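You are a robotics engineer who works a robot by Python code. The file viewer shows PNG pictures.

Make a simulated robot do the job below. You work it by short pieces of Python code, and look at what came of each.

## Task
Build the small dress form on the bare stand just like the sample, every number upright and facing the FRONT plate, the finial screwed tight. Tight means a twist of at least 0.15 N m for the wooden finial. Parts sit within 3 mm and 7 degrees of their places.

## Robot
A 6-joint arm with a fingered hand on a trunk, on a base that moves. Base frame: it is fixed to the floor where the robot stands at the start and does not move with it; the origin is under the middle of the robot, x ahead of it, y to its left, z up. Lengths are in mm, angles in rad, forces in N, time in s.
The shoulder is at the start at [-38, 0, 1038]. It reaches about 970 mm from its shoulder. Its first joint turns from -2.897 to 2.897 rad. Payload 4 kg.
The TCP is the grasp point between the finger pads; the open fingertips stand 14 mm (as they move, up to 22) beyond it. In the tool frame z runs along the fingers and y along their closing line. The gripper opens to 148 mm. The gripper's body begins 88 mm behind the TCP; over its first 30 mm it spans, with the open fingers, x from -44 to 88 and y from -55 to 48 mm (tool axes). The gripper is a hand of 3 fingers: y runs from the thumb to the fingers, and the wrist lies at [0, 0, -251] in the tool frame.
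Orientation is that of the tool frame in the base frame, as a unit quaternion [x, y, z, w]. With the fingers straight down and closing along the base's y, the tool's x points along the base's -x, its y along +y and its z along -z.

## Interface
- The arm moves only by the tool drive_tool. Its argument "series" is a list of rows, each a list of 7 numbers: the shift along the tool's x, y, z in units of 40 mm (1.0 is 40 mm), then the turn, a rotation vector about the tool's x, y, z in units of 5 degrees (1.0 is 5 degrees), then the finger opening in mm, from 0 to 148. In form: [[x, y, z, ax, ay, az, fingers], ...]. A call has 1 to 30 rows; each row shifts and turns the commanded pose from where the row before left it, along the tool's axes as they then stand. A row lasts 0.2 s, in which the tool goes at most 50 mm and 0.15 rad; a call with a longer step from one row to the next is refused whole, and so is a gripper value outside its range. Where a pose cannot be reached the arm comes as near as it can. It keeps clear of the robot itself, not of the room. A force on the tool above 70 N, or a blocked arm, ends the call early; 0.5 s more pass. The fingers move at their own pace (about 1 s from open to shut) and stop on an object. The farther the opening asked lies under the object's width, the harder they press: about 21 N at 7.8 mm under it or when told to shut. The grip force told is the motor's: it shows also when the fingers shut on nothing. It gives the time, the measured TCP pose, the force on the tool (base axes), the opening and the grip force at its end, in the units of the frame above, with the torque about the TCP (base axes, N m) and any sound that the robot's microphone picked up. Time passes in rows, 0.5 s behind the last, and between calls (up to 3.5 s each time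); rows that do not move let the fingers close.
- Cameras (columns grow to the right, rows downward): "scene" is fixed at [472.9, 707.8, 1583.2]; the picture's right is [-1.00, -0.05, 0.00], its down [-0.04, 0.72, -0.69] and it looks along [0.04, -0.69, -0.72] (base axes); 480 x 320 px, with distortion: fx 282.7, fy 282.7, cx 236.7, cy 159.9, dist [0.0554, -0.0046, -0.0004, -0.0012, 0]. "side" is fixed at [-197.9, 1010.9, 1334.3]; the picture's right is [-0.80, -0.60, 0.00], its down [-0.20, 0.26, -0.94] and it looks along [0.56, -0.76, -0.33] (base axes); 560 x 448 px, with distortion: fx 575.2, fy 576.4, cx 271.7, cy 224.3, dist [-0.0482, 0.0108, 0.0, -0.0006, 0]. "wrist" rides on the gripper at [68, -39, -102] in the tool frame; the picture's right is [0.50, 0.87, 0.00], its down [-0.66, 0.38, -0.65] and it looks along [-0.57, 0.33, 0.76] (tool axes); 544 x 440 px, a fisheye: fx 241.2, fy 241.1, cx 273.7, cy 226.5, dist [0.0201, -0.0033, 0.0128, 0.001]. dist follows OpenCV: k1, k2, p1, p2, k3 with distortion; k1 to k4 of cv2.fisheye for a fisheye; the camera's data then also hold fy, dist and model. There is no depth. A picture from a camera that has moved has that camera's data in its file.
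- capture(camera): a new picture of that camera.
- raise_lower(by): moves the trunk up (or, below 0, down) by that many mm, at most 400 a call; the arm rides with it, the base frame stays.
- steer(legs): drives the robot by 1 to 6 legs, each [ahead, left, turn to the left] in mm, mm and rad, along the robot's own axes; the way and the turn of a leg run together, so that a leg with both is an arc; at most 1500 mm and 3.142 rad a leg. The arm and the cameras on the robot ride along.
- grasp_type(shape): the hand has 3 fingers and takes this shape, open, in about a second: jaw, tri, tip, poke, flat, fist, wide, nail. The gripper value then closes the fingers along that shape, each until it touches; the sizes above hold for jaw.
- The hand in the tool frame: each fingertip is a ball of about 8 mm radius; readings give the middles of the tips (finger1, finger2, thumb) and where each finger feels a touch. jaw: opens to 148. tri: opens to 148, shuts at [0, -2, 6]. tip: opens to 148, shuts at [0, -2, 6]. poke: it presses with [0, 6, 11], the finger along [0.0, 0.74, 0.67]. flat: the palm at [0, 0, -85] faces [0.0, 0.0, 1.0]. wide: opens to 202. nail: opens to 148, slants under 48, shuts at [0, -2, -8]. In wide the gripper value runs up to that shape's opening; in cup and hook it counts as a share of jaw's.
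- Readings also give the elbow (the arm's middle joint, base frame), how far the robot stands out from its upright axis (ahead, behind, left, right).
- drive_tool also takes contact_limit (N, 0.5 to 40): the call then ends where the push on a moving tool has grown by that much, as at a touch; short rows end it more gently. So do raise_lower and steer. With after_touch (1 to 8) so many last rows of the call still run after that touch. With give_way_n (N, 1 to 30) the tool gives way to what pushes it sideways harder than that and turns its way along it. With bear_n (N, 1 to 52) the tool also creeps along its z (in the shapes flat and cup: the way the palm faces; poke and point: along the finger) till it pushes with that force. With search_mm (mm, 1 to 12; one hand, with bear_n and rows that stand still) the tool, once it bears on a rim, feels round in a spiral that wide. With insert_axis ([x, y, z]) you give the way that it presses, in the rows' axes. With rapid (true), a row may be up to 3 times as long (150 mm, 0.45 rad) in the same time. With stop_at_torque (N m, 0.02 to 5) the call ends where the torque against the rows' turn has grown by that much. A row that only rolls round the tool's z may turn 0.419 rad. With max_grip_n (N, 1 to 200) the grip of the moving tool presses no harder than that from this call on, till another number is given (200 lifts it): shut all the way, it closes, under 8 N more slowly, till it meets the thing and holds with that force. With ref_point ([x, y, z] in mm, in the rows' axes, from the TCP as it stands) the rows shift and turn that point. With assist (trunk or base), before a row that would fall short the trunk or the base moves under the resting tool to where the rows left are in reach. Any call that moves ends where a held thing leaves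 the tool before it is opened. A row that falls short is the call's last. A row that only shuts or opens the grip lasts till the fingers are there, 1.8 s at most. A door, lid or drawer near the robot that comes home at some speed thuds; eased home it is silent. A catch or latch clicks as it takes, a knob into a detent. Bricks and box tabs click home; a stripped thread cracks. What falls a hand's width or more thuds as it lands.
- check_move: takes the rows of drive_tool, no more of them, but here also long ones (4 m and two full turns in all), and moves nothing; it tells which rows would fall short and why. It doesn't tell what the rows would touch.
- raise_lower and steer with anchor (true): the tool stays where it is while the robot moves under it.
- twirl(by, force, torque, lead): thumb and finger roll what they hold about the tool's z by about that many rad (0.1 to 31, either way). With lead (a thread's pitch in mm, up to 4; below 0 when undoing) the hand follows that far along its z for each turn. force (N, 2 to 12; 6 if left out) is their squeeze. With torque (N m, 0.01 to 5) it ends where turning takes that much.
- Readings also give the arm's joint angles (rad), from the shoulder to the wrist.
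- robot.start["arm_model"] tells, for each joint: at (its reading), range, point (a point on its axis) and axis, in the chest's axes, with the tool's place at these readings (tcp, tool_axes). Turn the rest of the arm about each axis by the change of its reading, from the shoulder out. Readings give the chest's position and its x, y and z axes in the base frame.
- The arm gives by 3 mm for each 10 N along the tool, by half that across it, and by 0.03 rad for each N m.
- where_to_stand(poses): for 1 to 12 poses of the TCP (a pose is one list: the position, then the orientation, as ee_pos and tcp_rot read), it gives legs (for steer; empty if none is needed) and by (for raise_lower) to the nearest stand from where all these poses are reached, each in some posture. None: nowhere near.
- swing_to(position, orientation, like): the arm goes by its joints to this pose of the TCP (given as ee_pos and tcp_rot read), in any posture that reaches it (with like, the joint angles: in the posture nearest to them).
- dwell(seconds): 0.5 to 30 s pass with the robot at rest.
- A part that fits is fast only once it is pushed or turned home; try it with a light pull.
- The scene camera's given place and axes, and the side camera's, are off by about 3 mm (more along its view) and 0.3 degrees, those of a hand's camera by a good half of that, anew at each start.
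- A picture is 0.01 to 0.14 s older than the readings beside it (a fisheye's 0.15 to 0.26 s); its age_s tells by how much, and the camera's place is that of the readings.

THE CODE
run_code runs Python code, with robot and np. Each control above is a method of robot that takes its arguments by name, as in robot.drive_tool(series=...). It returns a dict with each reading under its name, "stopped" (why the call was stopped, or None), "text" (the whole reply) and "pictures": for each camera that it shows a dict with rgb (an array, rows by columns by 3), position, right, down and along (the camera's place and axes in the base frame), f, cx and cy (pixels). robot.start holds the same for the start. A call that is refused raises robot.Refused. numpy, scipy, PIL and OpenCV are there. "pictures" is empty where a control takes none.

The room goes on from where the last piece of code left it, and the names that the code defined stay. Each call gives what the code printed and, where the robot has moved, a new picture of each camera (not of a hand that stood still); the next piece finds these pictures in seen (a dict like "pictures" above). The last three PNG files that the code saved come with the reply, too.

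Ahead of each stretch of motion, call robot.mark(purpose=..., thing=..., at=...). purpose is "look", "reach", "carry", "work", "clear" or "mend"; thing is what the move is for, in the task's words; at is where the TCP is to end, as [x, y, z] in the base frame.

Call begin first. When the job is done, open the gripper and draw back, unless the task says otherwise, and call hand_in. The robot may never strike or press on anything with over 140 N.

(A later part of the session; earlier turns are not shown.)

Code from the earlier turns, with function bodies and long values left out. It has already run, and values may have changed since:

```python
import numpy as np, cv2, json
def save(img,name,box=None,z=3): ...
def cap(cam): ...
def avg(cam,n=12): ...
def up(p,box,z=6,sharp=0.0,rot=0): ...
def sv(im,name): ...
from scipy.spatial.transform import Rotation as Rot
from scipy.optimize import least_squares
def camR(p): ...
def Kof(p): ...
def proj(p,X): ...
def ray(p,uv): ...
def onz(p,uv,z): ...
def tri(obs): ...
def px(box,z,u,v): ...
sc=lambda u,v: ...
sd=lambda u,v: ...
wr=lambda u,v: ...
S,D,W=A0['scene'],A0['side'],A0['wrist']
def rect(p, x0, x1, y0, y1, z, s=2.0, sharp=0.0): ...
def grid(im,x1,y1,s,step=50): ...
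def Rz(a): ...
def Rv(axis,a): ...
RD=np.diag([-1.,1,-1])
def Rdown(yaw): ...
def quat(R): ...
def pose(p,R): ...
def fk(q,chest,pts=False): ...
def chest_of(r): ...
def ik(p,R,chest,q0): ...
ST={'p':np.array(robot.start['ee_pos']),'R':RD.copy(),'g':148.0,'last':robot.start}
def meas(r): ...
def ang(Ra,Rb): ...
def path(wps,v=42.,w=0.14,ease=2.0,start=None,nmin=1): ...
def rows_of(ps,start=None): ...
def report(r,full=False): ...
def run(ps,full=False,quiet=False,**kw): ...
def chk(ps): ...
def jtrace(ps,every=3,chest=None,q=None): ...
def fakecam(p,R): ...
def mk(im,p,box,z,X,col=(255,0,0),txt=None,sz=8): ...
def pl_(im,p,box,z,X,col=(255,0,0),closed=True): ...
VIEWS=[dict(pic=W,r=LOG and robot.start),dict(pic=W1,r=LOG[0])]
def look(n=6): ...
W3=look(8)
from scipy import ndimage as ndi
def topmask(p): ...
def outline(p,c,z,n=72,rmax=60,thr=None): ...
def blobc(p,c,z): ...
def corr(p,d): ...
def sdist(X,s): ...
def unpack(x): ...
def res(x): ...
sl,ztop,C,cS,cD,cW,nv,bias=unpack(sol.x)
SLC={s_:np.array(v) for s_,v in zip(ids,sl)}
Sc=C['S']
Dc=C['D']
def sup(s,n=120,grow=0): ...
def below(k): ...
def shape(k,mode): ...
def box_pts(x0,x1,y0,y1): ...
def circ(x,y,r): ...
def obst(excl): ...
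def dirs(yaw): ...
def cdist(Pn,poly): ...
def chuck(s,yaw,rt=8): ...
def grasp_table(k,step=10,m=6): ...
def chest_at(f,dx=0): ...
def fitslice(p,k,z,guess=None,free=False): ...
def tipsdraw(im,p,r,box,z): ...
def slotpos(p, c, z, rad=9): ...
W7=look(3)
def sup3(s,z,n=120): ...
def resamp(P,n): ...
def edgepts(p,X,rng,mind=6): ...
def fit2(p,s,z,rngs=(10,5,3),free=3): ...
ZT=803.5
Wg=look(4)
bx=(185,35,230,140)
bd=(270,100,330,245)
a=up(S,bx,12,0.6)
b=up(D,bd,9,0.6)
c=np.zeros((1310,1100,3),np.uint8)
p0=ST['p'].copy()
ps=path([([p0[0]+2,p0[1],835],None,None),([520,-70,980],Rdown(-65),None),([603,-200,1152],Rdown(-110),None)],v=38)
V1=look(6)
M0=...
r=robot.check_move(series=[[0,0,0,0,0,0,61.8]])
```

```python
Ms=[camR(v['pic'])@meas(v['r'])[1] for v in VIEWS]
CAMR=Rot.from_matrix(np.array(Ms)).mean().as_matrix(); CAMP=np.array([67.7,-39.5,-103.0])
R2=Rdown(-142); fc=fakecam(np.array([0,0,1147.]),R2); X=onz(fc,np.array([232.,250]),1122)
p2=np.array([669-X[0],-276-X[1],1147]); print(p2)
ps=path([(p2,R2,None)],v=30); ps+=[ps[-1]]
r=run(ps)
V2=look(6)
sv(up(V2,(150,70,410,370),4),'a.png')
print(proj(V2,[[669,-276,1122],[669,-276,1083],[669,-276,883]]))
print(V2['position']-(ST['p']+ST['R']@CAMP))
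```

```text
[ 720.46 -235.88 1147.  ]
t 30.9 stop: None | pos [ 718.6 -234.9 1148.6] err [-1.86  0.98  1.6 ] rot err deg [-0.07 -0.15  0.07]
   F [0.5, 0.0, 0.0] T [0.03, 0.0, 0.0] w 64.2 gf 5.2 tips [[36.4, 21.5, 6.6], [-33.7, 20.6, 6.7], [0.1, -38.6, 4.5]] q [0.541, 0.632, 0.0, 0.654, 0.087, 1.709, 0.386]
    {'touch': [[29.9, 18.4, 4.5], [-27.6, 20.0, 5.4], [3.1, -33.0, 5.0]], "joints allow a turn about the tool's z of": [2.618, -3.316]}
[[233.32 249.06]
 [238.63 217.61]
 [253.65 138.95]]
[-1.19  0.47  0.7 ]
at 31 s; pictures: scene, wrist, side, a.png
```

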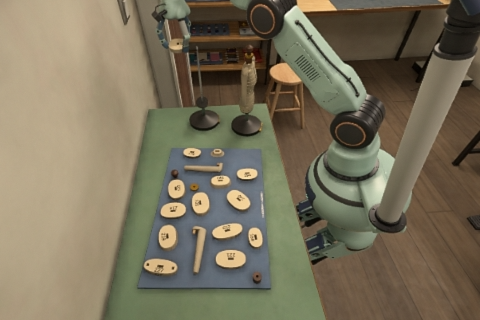

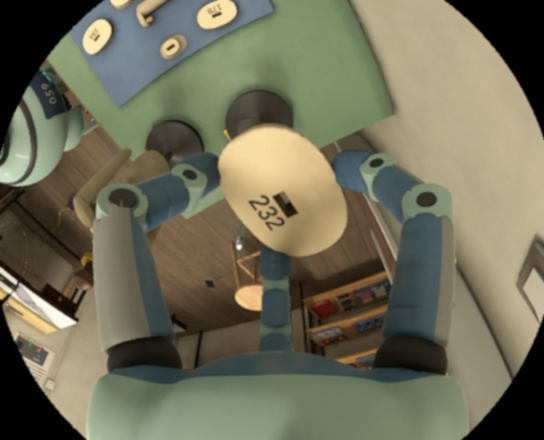

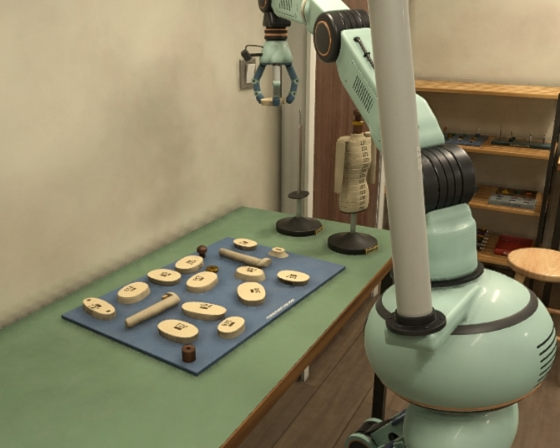

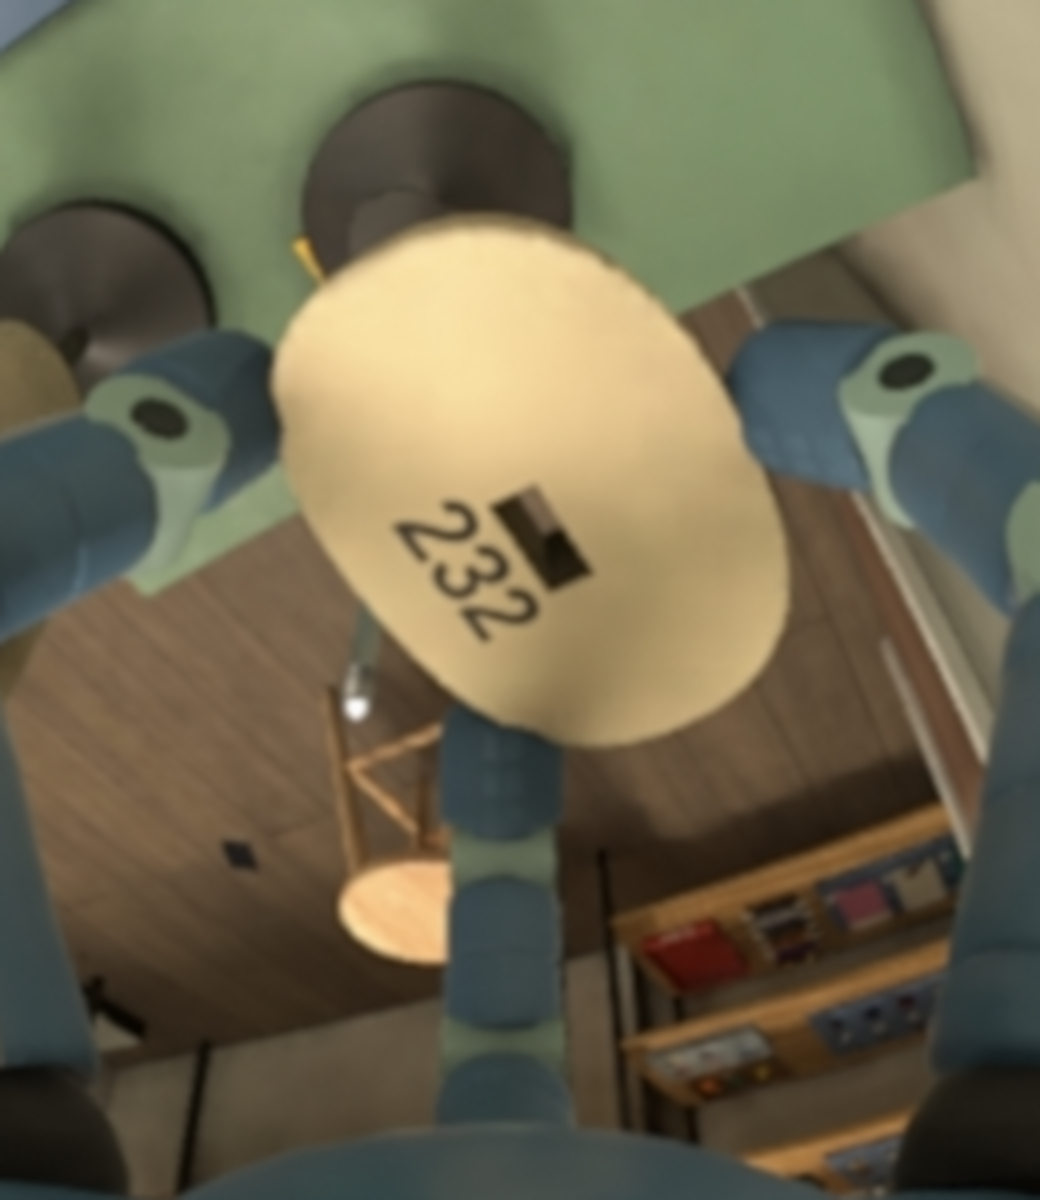

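```python
b1=(305,240); b2=(215,220)
sv(np.concatenate([up(V1,(305,240,355,290),18,0.3),up(V2,(215,220,265,270),18,0.3)],1),'a.png')
def toolcam(p):
    """the same picture with the camera placed in the tool frame, turned so that z is up (x, y, z) = (-xt, yt, -zt)"""
    q=dict(p); q['position']=RD@CAMP; q['right'],q['down'],q['along']=(RD@CAMR.T).T; return q
def rectpts(c,yaw,L,Wd,z,n=40):
    P=np.array([[1,1],[1,-1],[-1,-1],[-1,1]])*[Wd/2,L/2]; P=resamp(P.astype(float),n)
    return np.c_[P@Rz(yaw)[:2,:2].T+c,np.full(n,z)]
def slotfit(p,c,yaw,z,L=16.6,Wd=6.8):
    """edges of the slot's top rim; yaw is the front direction"""
    img=p['f32'][...,0]; x=np.array([c[0],c[1],yaw,L,Wd],float)
    for rg in (2.5,1.5,1.2):
        E=[]
        for side,(ax,sg) in enumerate([(0,1),(0,-1),(1,1),(1,-1)]):
            half=[x[4]/2,x[3]/2]
            for t in np.linspace(-.7,.7,11 if ax==0 else 5):
                q=np.zeros(2); q[ax]=sg*half[ax]; q[1-ax]=t*half[1-ax]; n=np.zeros(2); n[ax]=sg
                ss=np.arange(-rg,rg+.01,.05); Q=(q+ss[:,None]*n)@Rz(x[2])[:2,:2].T+x[:2]
                uv=proj(p,np.c_[Q,np.full(len(Q),z)]); v=ndi.map_coordinates(img,[uv[:,1],uv[:,0]],order=3,prefilter=False)
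                g=np.gradient(ndi.gaussian_filter1d(v,2)); j=np.argmax(g)
                if 0<j<len(ss)-1: E.append((ax,sg,*Q[j]))
        E=np.array(E)
        def f(x):
            q=(E[:,2:]-x[:2])@Rz(x[2])[:2,:2]
            return np.where(E[:,0]==0,q[:,0]*E[:,1]-x[4]/2,q[:,1]*E[:,1]-x[3]/2)
        so=least_squares(f,x,loss='cauchy',f_scale=0.15); x=so.x
    return x
def fit6(p,s,z,rngs=(6,3,2)):
    """position, height, yaw and tilt of a slice's top of known outline"""
    x=np.array([s[0],s[1],z,s[2],0,0.]); s0=np.array([0,0,0,*s[3:]]); P0=resamp(sup3(s0,0,400),140)
    def Rm(x): return Rot.from_rotvec(np.radians([x[4],x[5],0])).as_matrix()@Rz(x[3])
    for rg in rngs:
        o,_=edgepts(p,P0@Rm(x).T+x[:3],rg); rr=ray(p,o)
        def f(x):
            R=Rm(x); c=R.T@(p['position']-x[:3]); d=rr@R; X=c-d*(c[2]/d[:,2])[:,None]
            return sdist(X,s0)[0]
        so=least_squares(f,x,loss='cauchy',f_scale=0.3); x=so.x
    return x,round(float(np.median(np.abs(so.fun))),2)
zt=ZT-805.1
for nm,p in (('Wg',Wg),('V1',V1),('V2',V2)):
    T=toolcam(p); s=fit2(T,[-5,3,-30,*SLC[232][3:]],zt,free=5); print(nm,s)
    print('   6dof',fit6(T,np.r_[s[0][:3],SLC[232][3:]],zt))
    sp=slotpos(T,s[0][:2]+2*Rz(s[0][2])[:2,0],zt); print('   slot',sp,slotfit(T,sp[0],s[0][2],zt))
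```

```text
Wg (array([ -7.94,   2.94, -30.23,  43.84,  28.51,   2.39]), 0.15, 120)
   6dof (array([ -7.79,   3.32,  -2.62, -29.04,  -0.44,  -2.48]), 0.1)
   slot (array([-6.43,  2.21]), np.float64(149.17000003337924), array([ 7.01, 16.74])) [ -6.08   2.51 -29.93  16.54   6.59]
V1 (array([ -7.7 ,   3.46, -30.41,  43.6 ,  28.63,   2.39]), 0.2, 119)
   6dof (array([ -7.62,   3.97,  -2.46, -29.35,  -1.24,  -2.55]), 0.14)
   slot (array([-5.69,  3.41]), np.float64(150.35895805165757), array([ 7.07, 16.52])) [ -5.84   3.21 -30.45  16.44   6.65]
V2 (array([ -7.55,   3.61, -30.12,  43.71,  28.55,   2.39]), 0.17, 120)
   6dof (array([ -7.48,   3.88,  -2.12, -29.56,  -0.55,  -1.36]), 0.15)
   slot (array([-5.4 ,  3.91]), np.float64(151.92820620403216), array([ 7.31, 17.09])) [ -5.79   3.31 -30.33  16.42   6.69]
at 31 s; pictures: a.png
```

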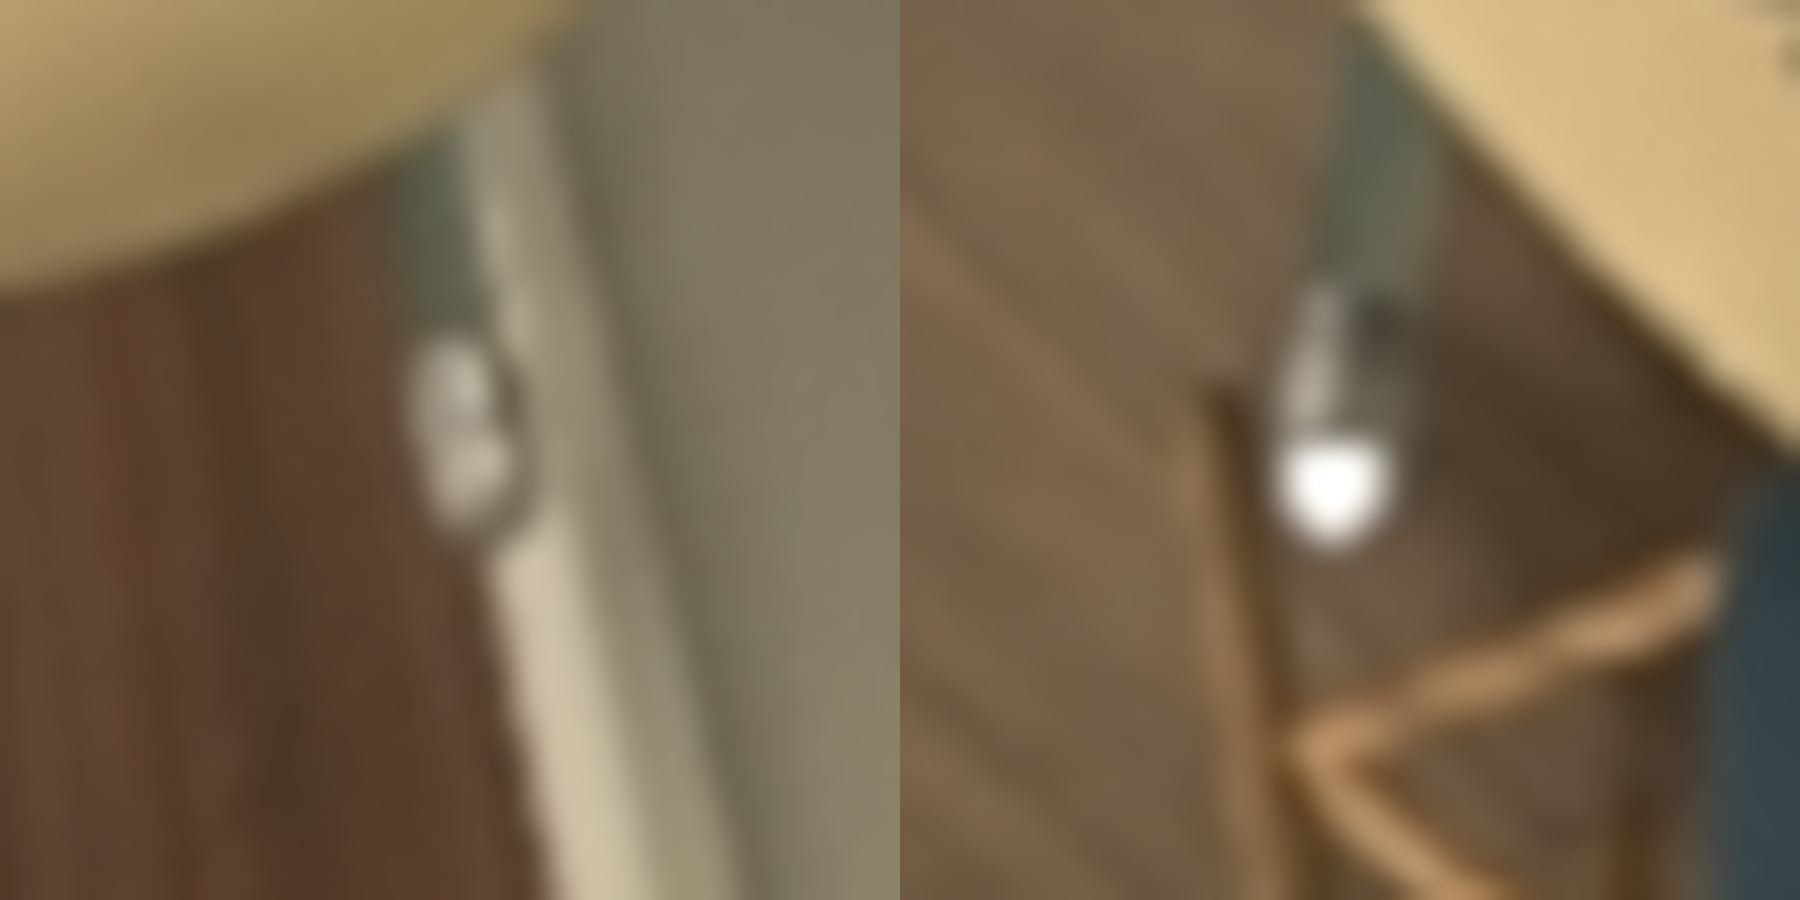

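```python
t1=px((305,240),18,480,482); t2=px((215,220),18,1337-900,478)
TIP,e=tri([(V1,t1),(V2,t2)]); print(TIP,e)
print(tri([(V1,px((305,240),18,458,365)),(V2,px((215,220),18,1362-900,320))]))
ims=[]
for p in (V1,V2,W7,W3):
    im=grid(rect(p,585,755,-360,-190,797,2.8),755,-190,2.8,20)
    cv2.circle(im,(int((-190-TIP[1])*2.8),int((755-TIP[0])*2.8)),int(65*2.8),(255,255,0),1); ims.append(im)
sv(np.concatenate(ims,1),'a.png')
```

```text
[ 670.96 -279.85 1115.06] [array([-0.18,  0.65]), array([-0.09, -0.77])]
(array([ 671.42, -279.66, 1106.17]), [array([ 0.03, -0.09]), array([0.01, 0.11])])
at 31 s; pictures: a.png
```

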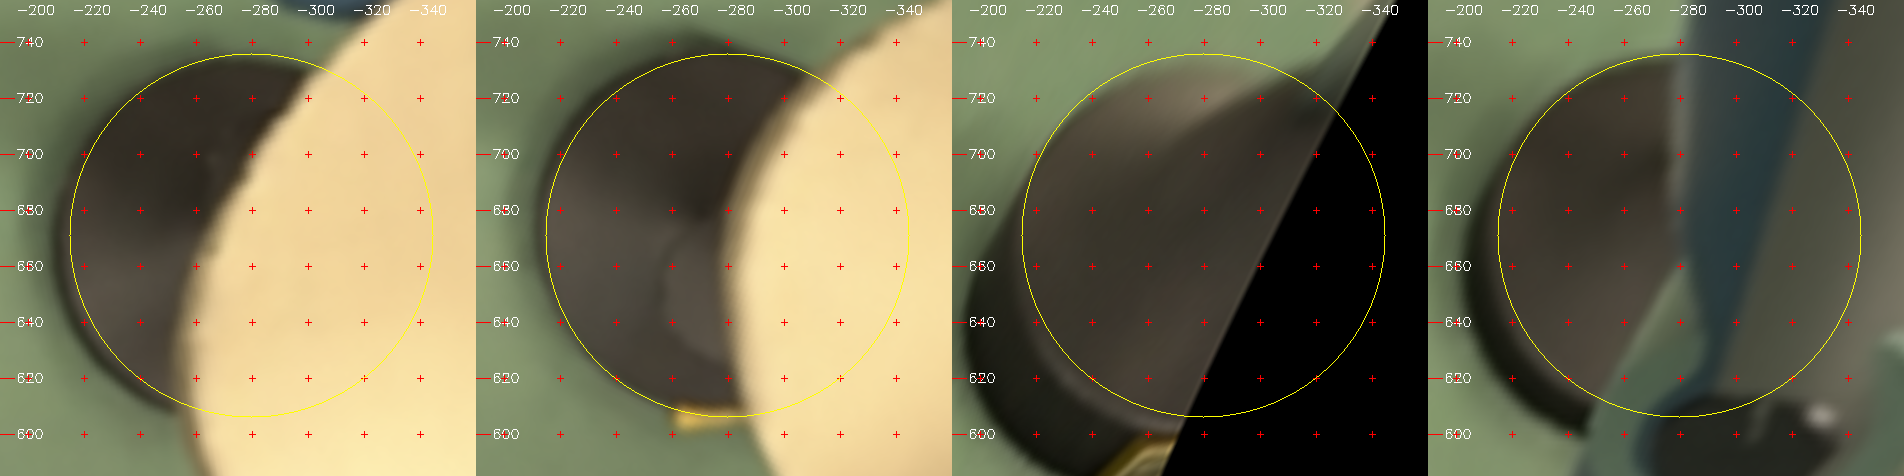

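```python
ROD=np.array([670.5,-279.3]); PHI=187.0
def truepose(pic,r=None):
    """tool pose as the mean of the two readings (TCP and camera)"""
    r=r or ST['last']; p,R=meas(r); Rc=(CAMR.T@camR(pic)).T
    Rm=Rot.from_matrix([R,Rc]).mean().as_matrix(); pc=pic['position']-Rm@CAMP
    return (p+pc)/2,Rm
slot=np.array([-5.8,3.3]); fr=-30.3
yaw=PHI-360-fr; t=ROD-Rz(yaw)[:2,:2]@slot; print(yaw,t)
ps=path([([t[0],t[1],1140],Rdown(yaw),None)],v=25); ps+=[ps[-1]]
r=run(ps)
V3=look(6); pt,Rt=truepose(V3); print(pt-ST['p'],V3['position']-(ST['p']+ST['R']@CAMP))
im=up(V3,(230,60,330,140),10,0.5)
for z,rr in ((797,65),(783,65)): pl_(im,V3,(230,60),10,np.c_[circ(*ROD,rr),np.full(40,z)],(255,255,0))
pl_(im,V3,(230,60),10,sup3([*ROD,PHI,36,21,2.2],882))
sv(im,'a.png')
```

```text
-142.7 [ 663.89 -280.19]
t 32.3 stop: None | pos [ 663.9 -279.8 1141.2] err [0.01 0.39 1.2 ] rot err deg [-0.04 -0.25  0.4 ]
   F [-0.1, -0.5, -0.4] T [0.01, -0.02, 0.03] w 64.2 gf 5.3 tips [[36.4, 21.5, 6.6], [-33.7, 20.6, 6.7], [0.1, -38.6, 4.5]] q [0.663, 0.511, 0.0, 0.911, 0.106, 1.581, 0.262]
    {'touch': [[30.0, 18.2, 4.6], [-28.3, 20.4, 4.4], [3.5, -32.9, 4.5]], "joints allow a turn about the tool's z of": [2.618, -3.142]}
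[-1.05  0.37  0.51] [-3.1   0.64 -0.1 ]
at 32 s; pictures: scene, wrist, side, a.png
```

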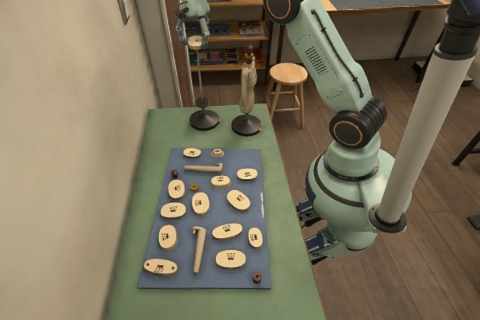

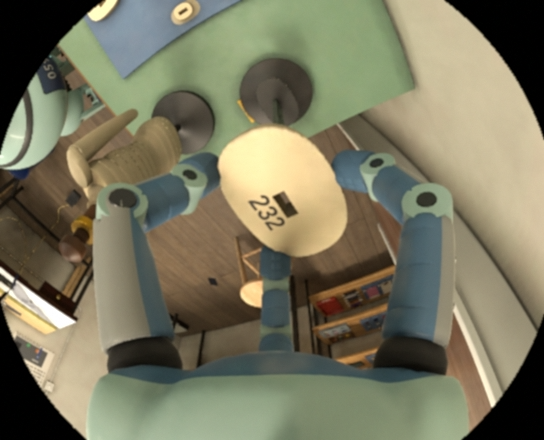

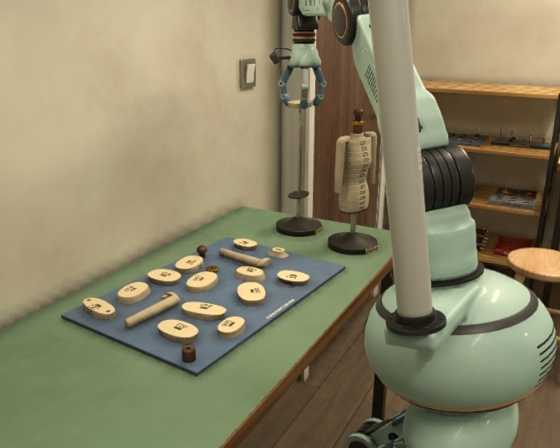

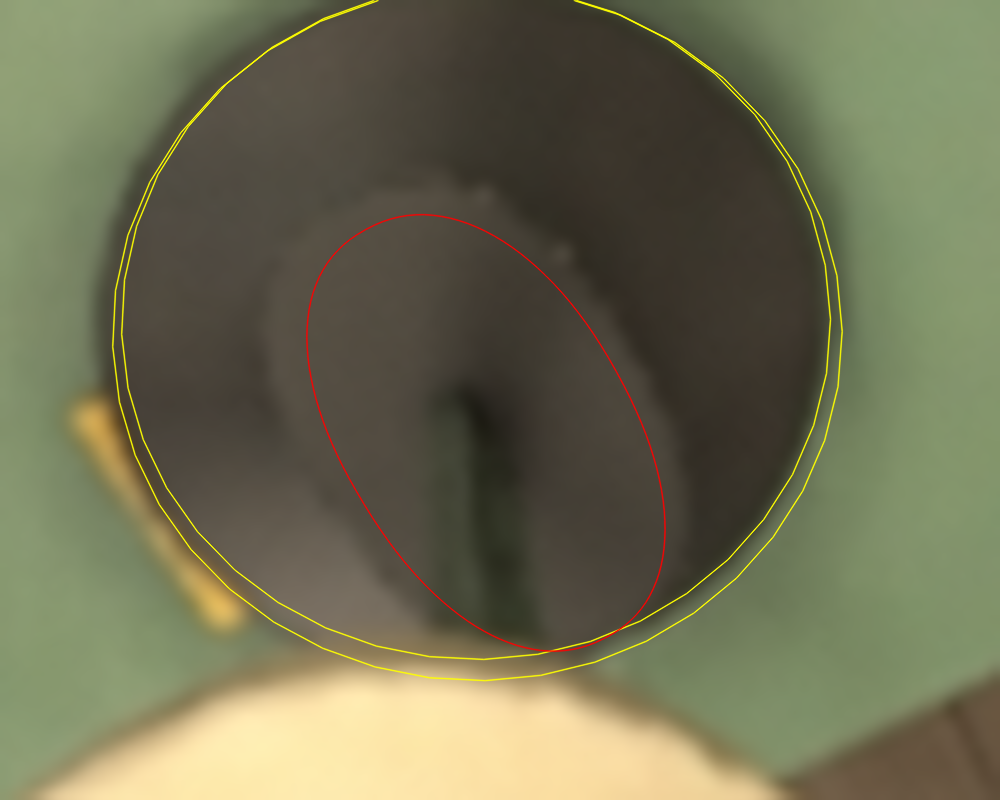

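```python
f=V3['f32']; m=(f[...,0]-f[...,2]>45)&(f[...,0]>f[...,1]+18); m[:, :232]=False; m[:,258:]=False; m[:96]=False; m[125:]=False
ii,jj=np.nonzero(m); wv=(f[...,0]-f[...,1])[m]; X=onz(V3,np.stack([jj,ii],-1),797)[:,:2]; mu=np.average(X,0,wv)
w,v=np.linalg.eigh(np.cov(X.T,aweights=wv)); print(len(X),mu,np.degrees(np.arctan2(v[1,0],v[0,0])),np.sqrt(12*w))
def circfit(p,c,z,r0=66,rng=6):
    P=[]
    for a in np.radians(np.arange(0,360,4)):
        rr=np.arange(r0-rng,r0+rng,.2); X=np.stack([c[0]+rr*np.cos(a),c[1]+rr*np.sin(a),np.full_like(rr,z)],-1); uv=proj(p,X)
        v=np.stack([ndi.map_coordinates(p['f32'][...,k],[uv[:,1],uv[:,0]],order=1) for k in range(3)],-1)
        if not(v[-1,1]>v[-1,0]+8 and v[0].max()<110 and abs(v[0,0]-v[0,1])<20): continue
        g=np.gradient(ndi.gaussian_filter1d(v[:,1],3)); P.append(X[np.argmax(g),:2])
    P=np.array(P); so=least_squares(lambda x:np.linalg.norm(P-x[:2],axis=1)-x[2],[*c,r0],loss='cauchy',f_scale=.5); return so.x,len(P)
for z in (785,791,797): print(z,circfit(V3,ROD,z),circfit(V2,ROD,z),circfit(V1,ROD,z))
im=grid(rect(V3,585,755,-360,-190,797,5),755,-190,5,20)
im2=np.clip((rect(V3,620,720,-330,-230,882,8.5).astype(float)-30)*4,0,255).astype(np.uint8); im2=grid(im2,720,-230,8.5,10)
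sv(np.concatenate([im,im2],1),'a.png')
```

```text
71 [ 605.21 -286.23] -171.11774884672684 [ 6.67 58.97]
785 (array([ 667.8 , -278.72,   67.01]), 63) (array([ 671.44, -277.84,   66.34]), 47) (array([ 669.71, -279.55,   68.72]), 45)
791 (array([ 668.08, -277.75,   66.1 ]), 62) (array([ 672.35, -276.59,   65.64]), 43) (array([ 669.12, -276.76,   67.25]), 41)
797 (array([ 668.36, -276.78,   65.32]), 62) (array([ 673.14, -275.22,   64.75]), 36) (array([ 668.24, -276.06,   66.57]), 21)
at 32 s; pictures: a.png
```

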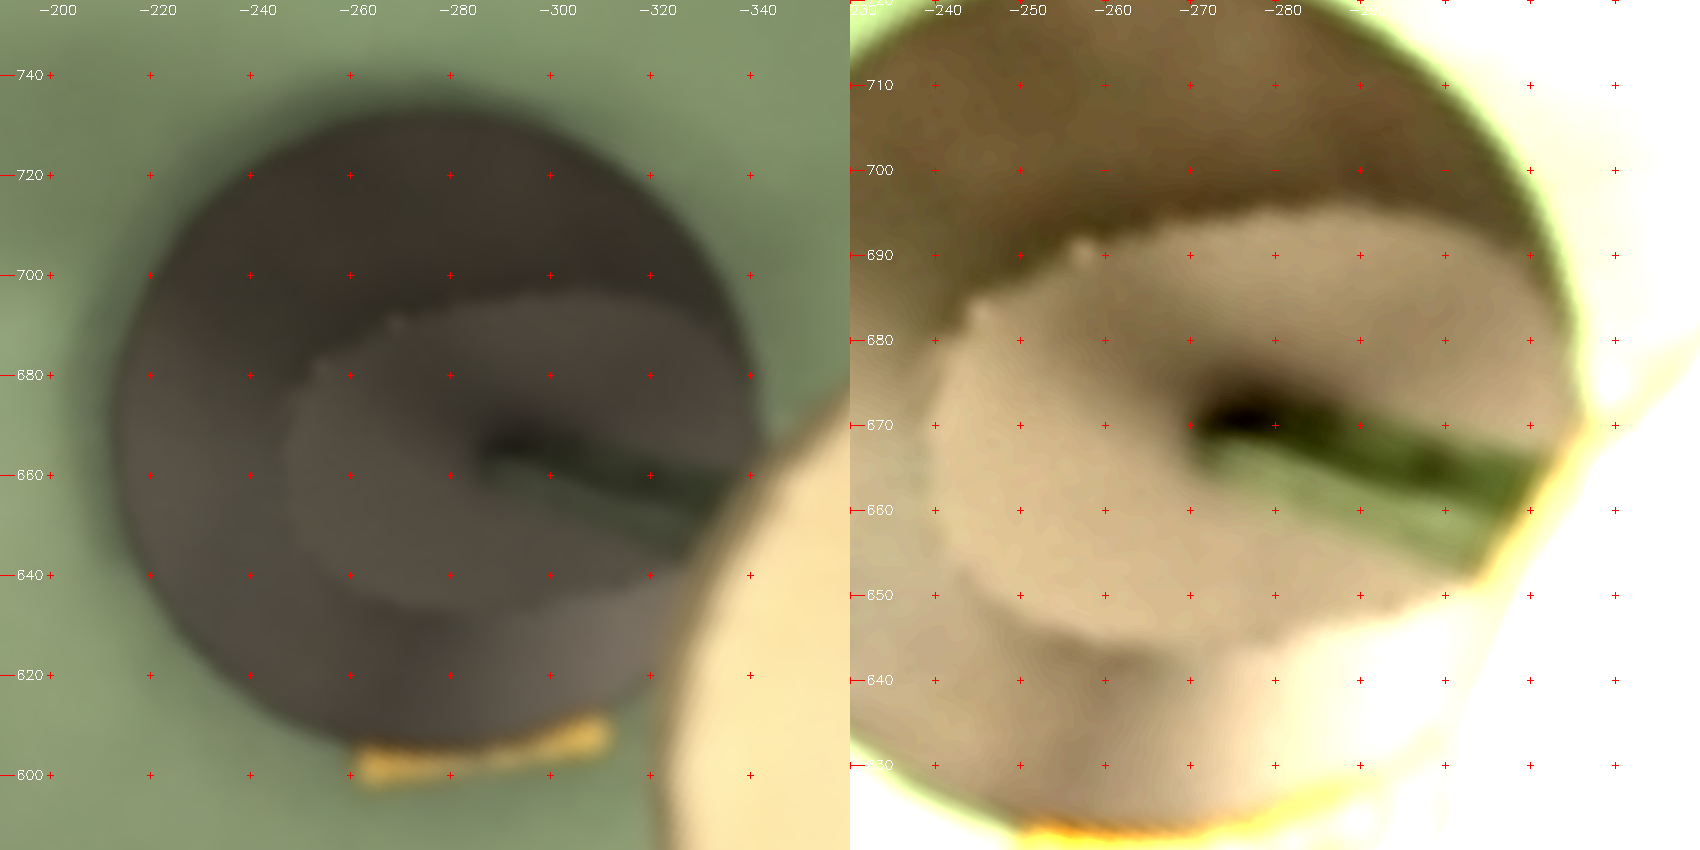

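```python
PHI=188.5; yaw=PHI-360-fr-0.3
t=ST['p'][:2]+[0.0,0.6]
ps=[(np.array([t[0],t[1],z]),Rdown(yaw),ST['g']) for z in np.arange(1136,1107,-4.)]
r=run(ps,contact_limit=2.0,full=True)
V4=look(5); sv(up(V4,(235,155,335,255),10,0.3),'a.png')
```

```text
t 33.6 stop: stopped in row 4: the force on the tool changed by as much as was asked; the commanded pose now lies on the row's line, as far along as the tool got | pos [ 664.6 -280.6 1134.3] err [ 0.71 -1.01 26.3 ] rot err deg [-0.18 -0.18  0.04]
   F [-0.1, -0.5, 0.0] T [0.01, 0.02, 0.04] w 64.5 gf 4.5 tips [[36.5, 20.4, 5.4], [-34.1, 20.0, 6.1], [0.1, -38.6, 4.5]] q [0.66, 0.51, 0.0, 0.932, 0.105, 1.56, 0.248]
    {'touch': [[31.0, 18.3, 5.0], [-28.1, 20.2, 4.7], [2.5, -33.0, 4.9]], "joints allow a turn about the tool's z of": [2.618, -3.142], 'stopped in row 4': "the force on the tool changed by as much as was asked; the commanded pose now lies on the row's line, as far along as the tool got"}
time_s: 33.6
ee_pos: [664.6, -280.6, 1134.3]
tcp_rot: [0.944, 0.33, 0.001, 0.002]
ft_force: [-0.1, -0.5, 0.0]
wrist_torque: [0.01, 0.02, 0.04]
gripper_width: 64.5
grasp_force: 4.5
shape: jaw
fingertips: [[36.5, 20.4, 5.4], [-34.1, 20.0, 6.1], [0.1, -38.6, 4.5]]
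touch: [[31.0, 18.3, 5.0], [-28.1, 20.2, 4.7], [2.5, -33.0, 4.9]]
joint angles: [0.66, 0.51, 0.0, 0.932, 0.105, 1.56, 0.248]
elbow: [384.9, -72.2, 1349.5]
joints allow a turn about the tool's z of: [2.618, -3.142]
trunk travel left (down, up): [-226.0, 91.0]
robot x, y, heading: [199.6, 58.8, 0.003]
stands out: [539.0, 302.0, 346.0, 413.0]
chest position: [135.9, 59.9, 1079.2]
chest axes: [[0.9857, 0.0026, -0.1682], [-0.0026, 1.0, 0.0], [0.1682, 0.0004, 0.9858]]
stopped in row 4: the force on the tool changed by as much as was asked; the commanded pose now lies on the row's line, as far along as the tool got
at 34 s; pictures: scene, wrist, side, a.png
```

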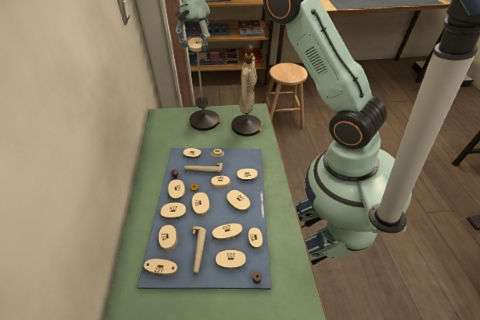

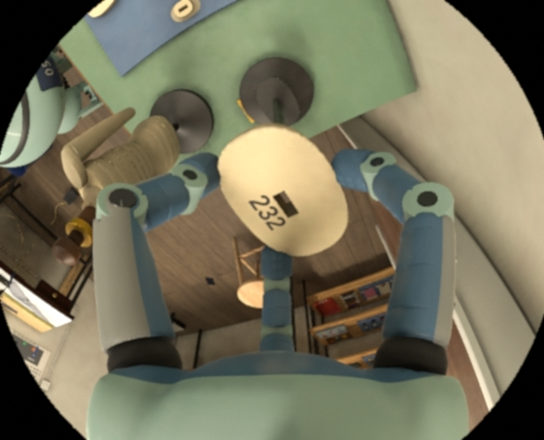

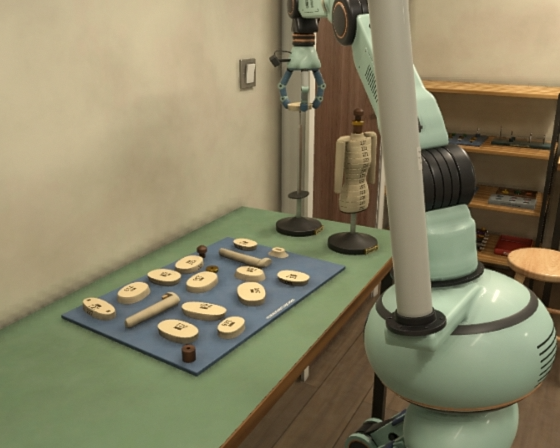

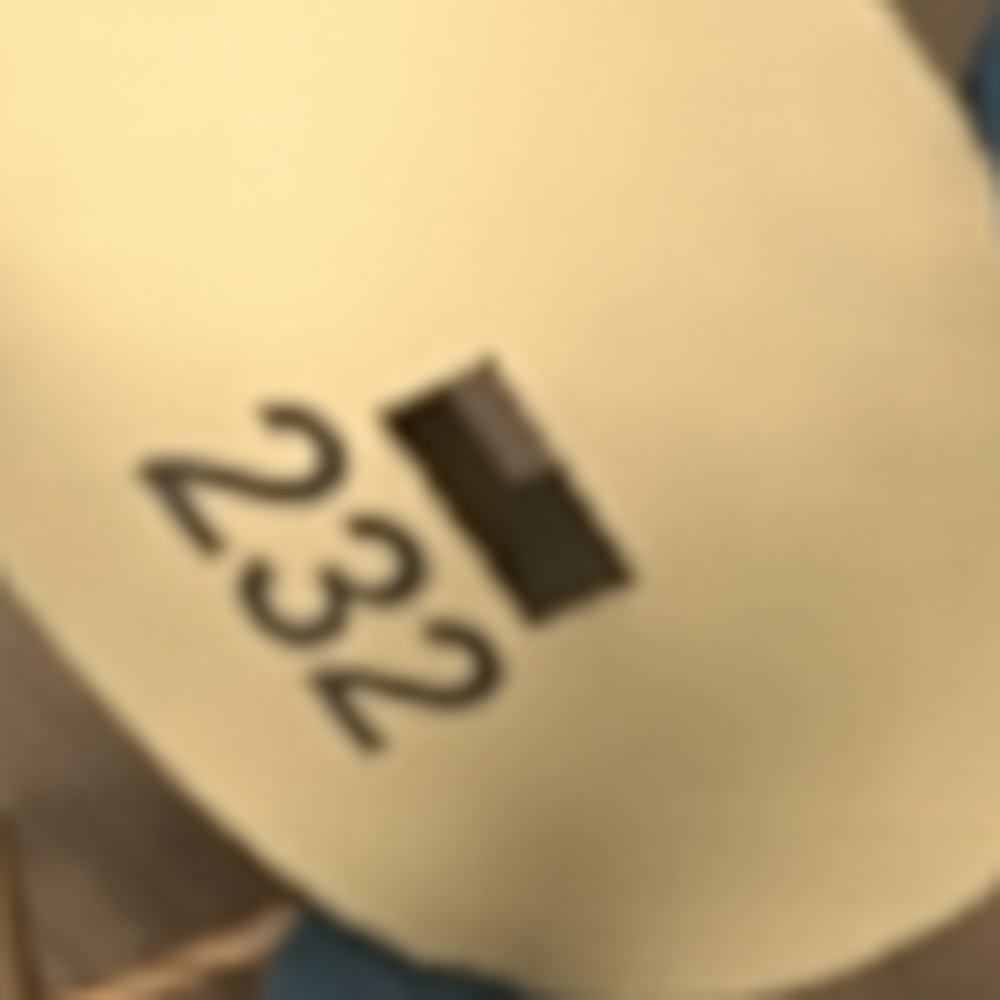

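```python
for nm,p in (('V3',V3),('V4',V4)):
    T=toolcam(p); s=fit2(T,[-7.5,3.5,-30,*SLC[232][3:]],zt,(4,2),free=5); print(nm,s)
    print('   6dof',fit6(T,np.r_[s[0][:3],SLC[232][3:]],zt))
    sl_=slotfit(T,slot,-30.3,zt); print('   slot',sl_)
    Rc=(CAMR.T@camR(p)).T; pc=p['position']-Rc@CAMP
    sw=pc+Rc@RD@np.array([sl_[0],sl_[1],zt-15.3]); bc=circfit(p,ROD,791)[0]
    print('   tool by cam',pc,np.degrees(Rot.from_matrix(Rc@Rdown(-141.5).T).as_rotvec()),'slot',sw,'base',bc,'base-slot',bc[:2]-sw[:2])
d=np.clip((V4['f32']-V3['f32'])*3+128,0,255)
sv(up({'f32':d},(150,40,410,320),4),'a.png')
D7=avg('side',6); S7=avg('scene',6)
sv(np.concatenate([up(D7,(275,85,330,135),16,0.4),up(S7,(175,20,225,70),16,0.4)],1),'b.png')
```

```text
V3 (array([ -7.51,   3.7 , -30.16,  43.64,  28.61,   2.39]), 0.18, 120)
   6dof (array([ -7.42,   4.14,  -2.13, -29.55,  -1.05,  -1.67]), 0.14)
   slot [ -5.76   3.34 -30.41  16.5    6.67]
   tool by cam [ 661.81 -279.86 1139.83] [-0.06 -0.29 -0.81] slot [ 668.49 -279.01 1122.96] base [ 668.08 -277.75   66.1 ] base-slot [-0.41  1.26]
V4 (array([ -7.79,   3.78, -29.28,  43.65,  28.62,   2.39]), 0.16, 120)
   6dof (array([ -7.75,   4.14,  -1.92, -28.92,  -0.93,  -1.21]), 0.13)
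   slot [ -6.06   3.49 -29.41  16.47   6.74]
   tool by cam [ 663.78 -279.62 1132.67] [-0.18 -0.31  0.09] slot [ 670.79 -278.62 1115.81] base [ 671.11 -277.05   66.2 ] base-slot [0.33 1.57]
at 34 s; pictures: a.png, b.png
```

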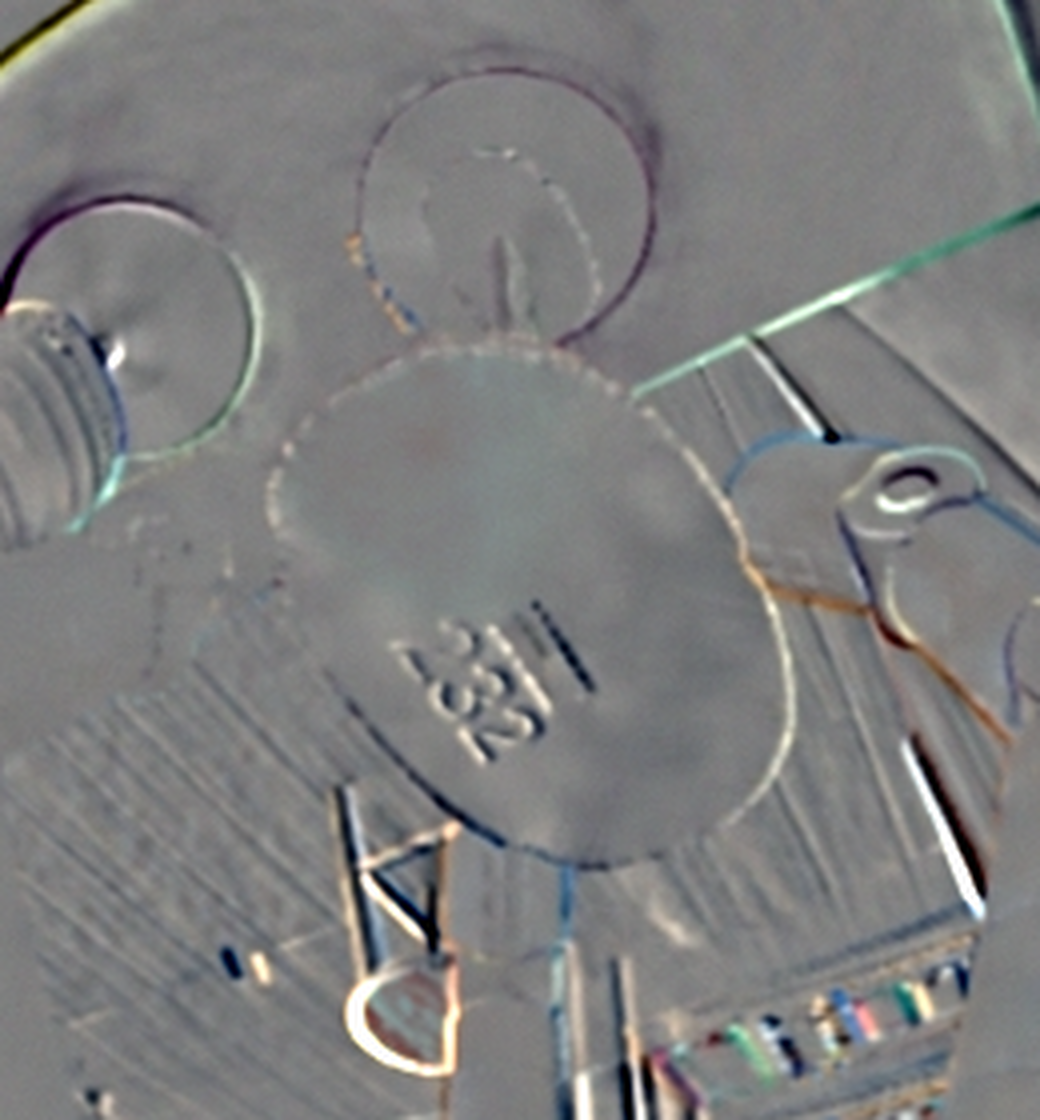

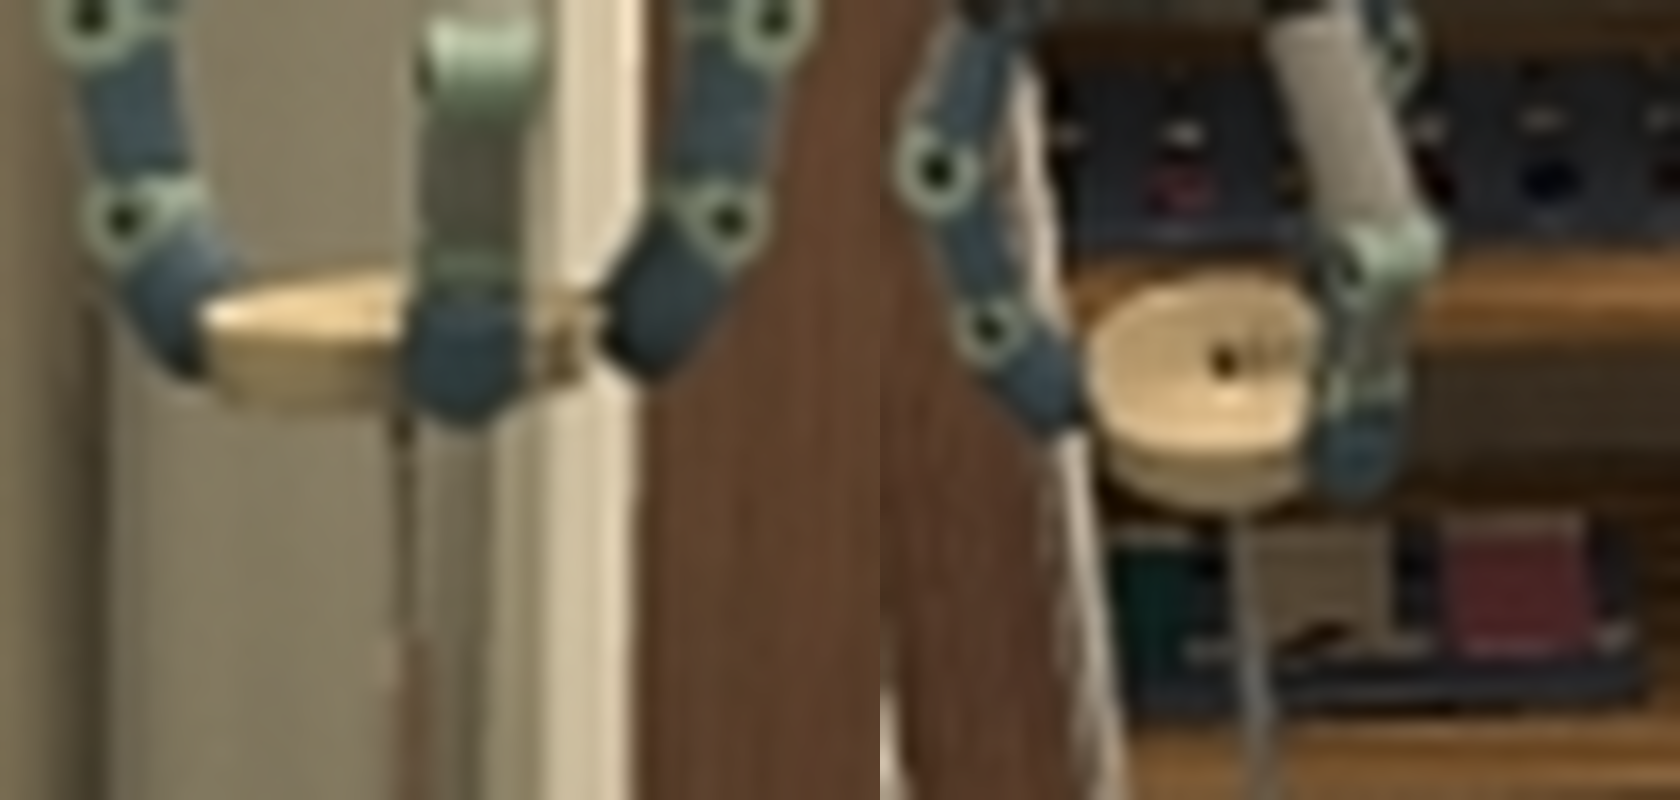

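```python
ST['p']=np.array([t[0],t[1],1133.7]); ST['R']=Rdown(yaw)
t=t+[0.8,0.5]; yaw-=0.6
ps=[(np.array([t[0],t[1],z]),Rdown(yaw),ST['g']) for z in [1133,1131,1128,1124,1120,1116,1112,1108,1108]]
r=run(ps,contact_limit=4.0)
V5=look(5); sv(up(V5,(235,155,335,255),10,0.3),'a.png')
```

```text
t 35.5 stop: None | pos [ 664.3 -277.9 1109.4] err [-0.39  1.19  1.4 ] rot err deg [-0.18 -0.18  0.17]
   F [-0.2, 0.2, 0.0] T [0.03, -0.01, 0.0] w 63.7 gf 4.9 tips [[36.1, 21.6, 5.6], [-34.1, 19.9, 6.1], [0.0, -39.4, 6.2]] q [0.654, 0.504, 0.0, 1.014, 0.103, 1.484, 0.255]
    {'touch': [[30.7, 18.4, 5.5], [-27.6, 19.8, 5.1], [2.9, -33.6, 4.3]], "joints allow a turn about the tool's z of": [2.618, -3.142]}
at 36 s; pictures: scene, wrist, side, a.png
```

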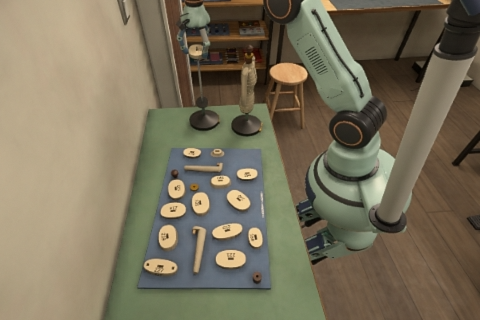

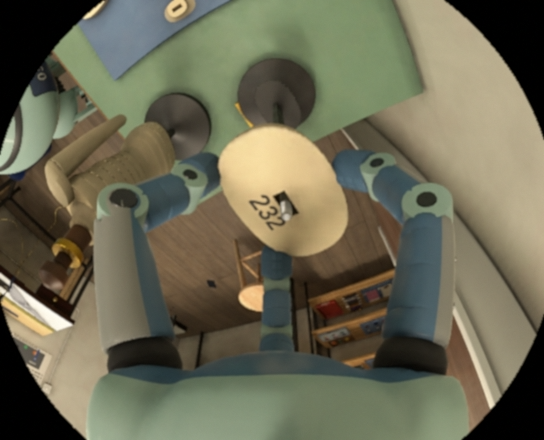

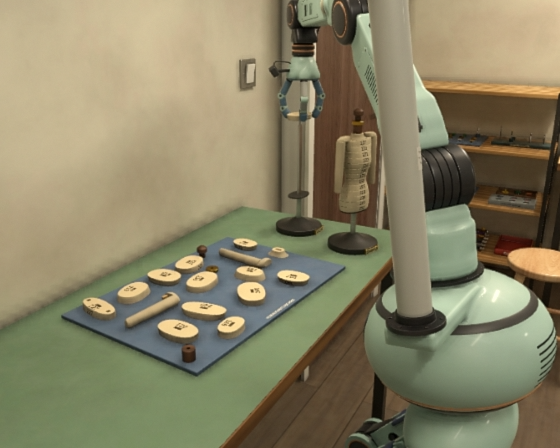

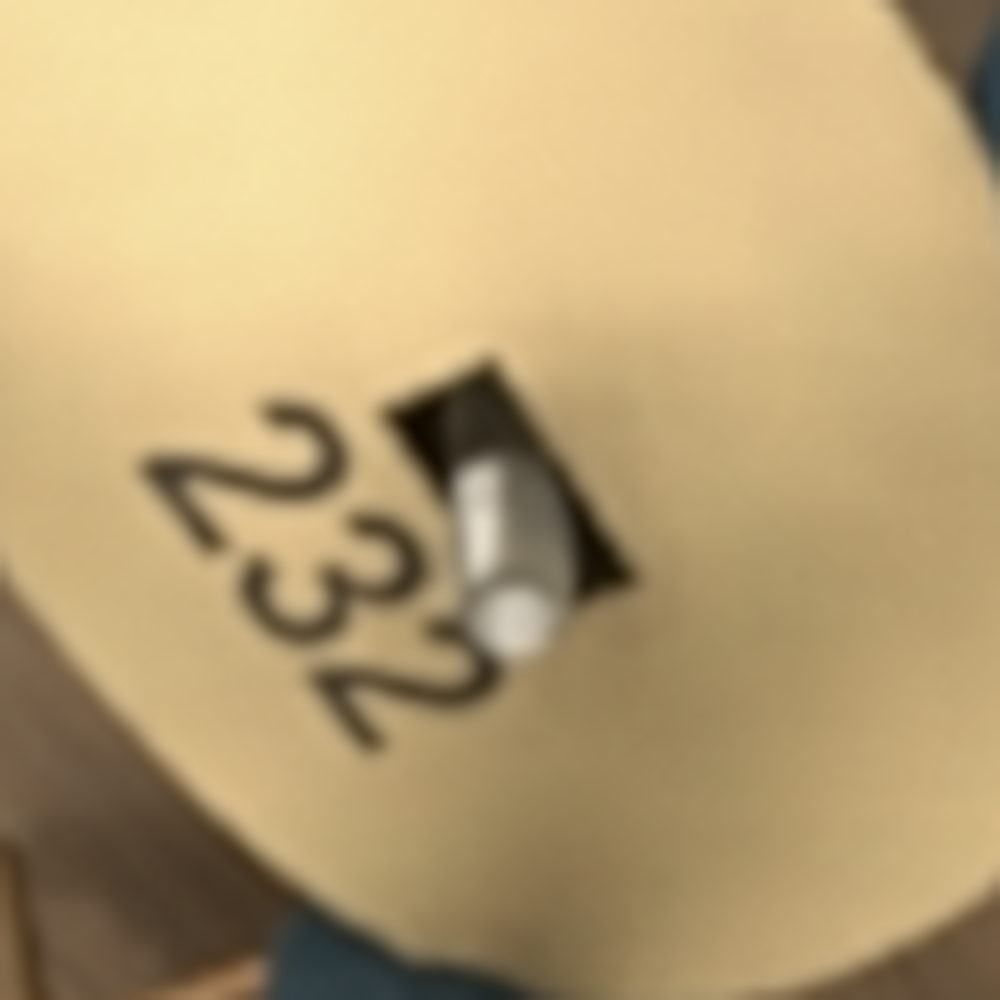

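```python
T=toolcam(V5); sl_=slotfit(T,[-6.06,3.5],-29.4,zt); print(sl_)
for h in (8,9,10,11): print(h,onz(T,px((235,155),10,517,622),zt+h))
ps=[(np.array([t[0],t[1],z]),Rdown(yaw),ST['g']) for z in list(np.arange(1104,1040,-4.5))+[1039]]
r=run(ps,contact_limit=4.0)
V6=look(5); sv(up(V6,(175,115,385,385),4,0.3),'a.png')
```

```text
[ -6.09   3.59 -29.15  16.57   6.61]
8 [-4.31  4.56  6.4 ]
9 [-4.96  4.11  7.4 ]
10 [-5.62  3.65  8.4 ]
11 [-6.28  3.19  9.4 ]
t 39.0 stop: None | pos [ 664.8 -279.  1039.4] err [0.11 0.09 0.4 ] rot err deg [-0.18 -0.18  0.17]
   F [0.1, -0.4, 0.1] T [0.01, 0.0, 0.0] w 63.7 gf 5.0 tips [[36.1, 21.6, 5.6], [-34.1, 19.9, 6.1], [0.0, -39.4, 6.2]] q [0.641, 0.522, 0.0, 1.185, 0.105, 1.297, 0.248]
    {'touch': [[31.1, 18.1, 5.1], [-27.8, 20.2, 5.0], [2.8, -33.0, 5.0]], "joints allow a turn about the tool's z of": [2.618, -3.142]}
at 39 s; pictures: scene, wrist, side, a.png
```

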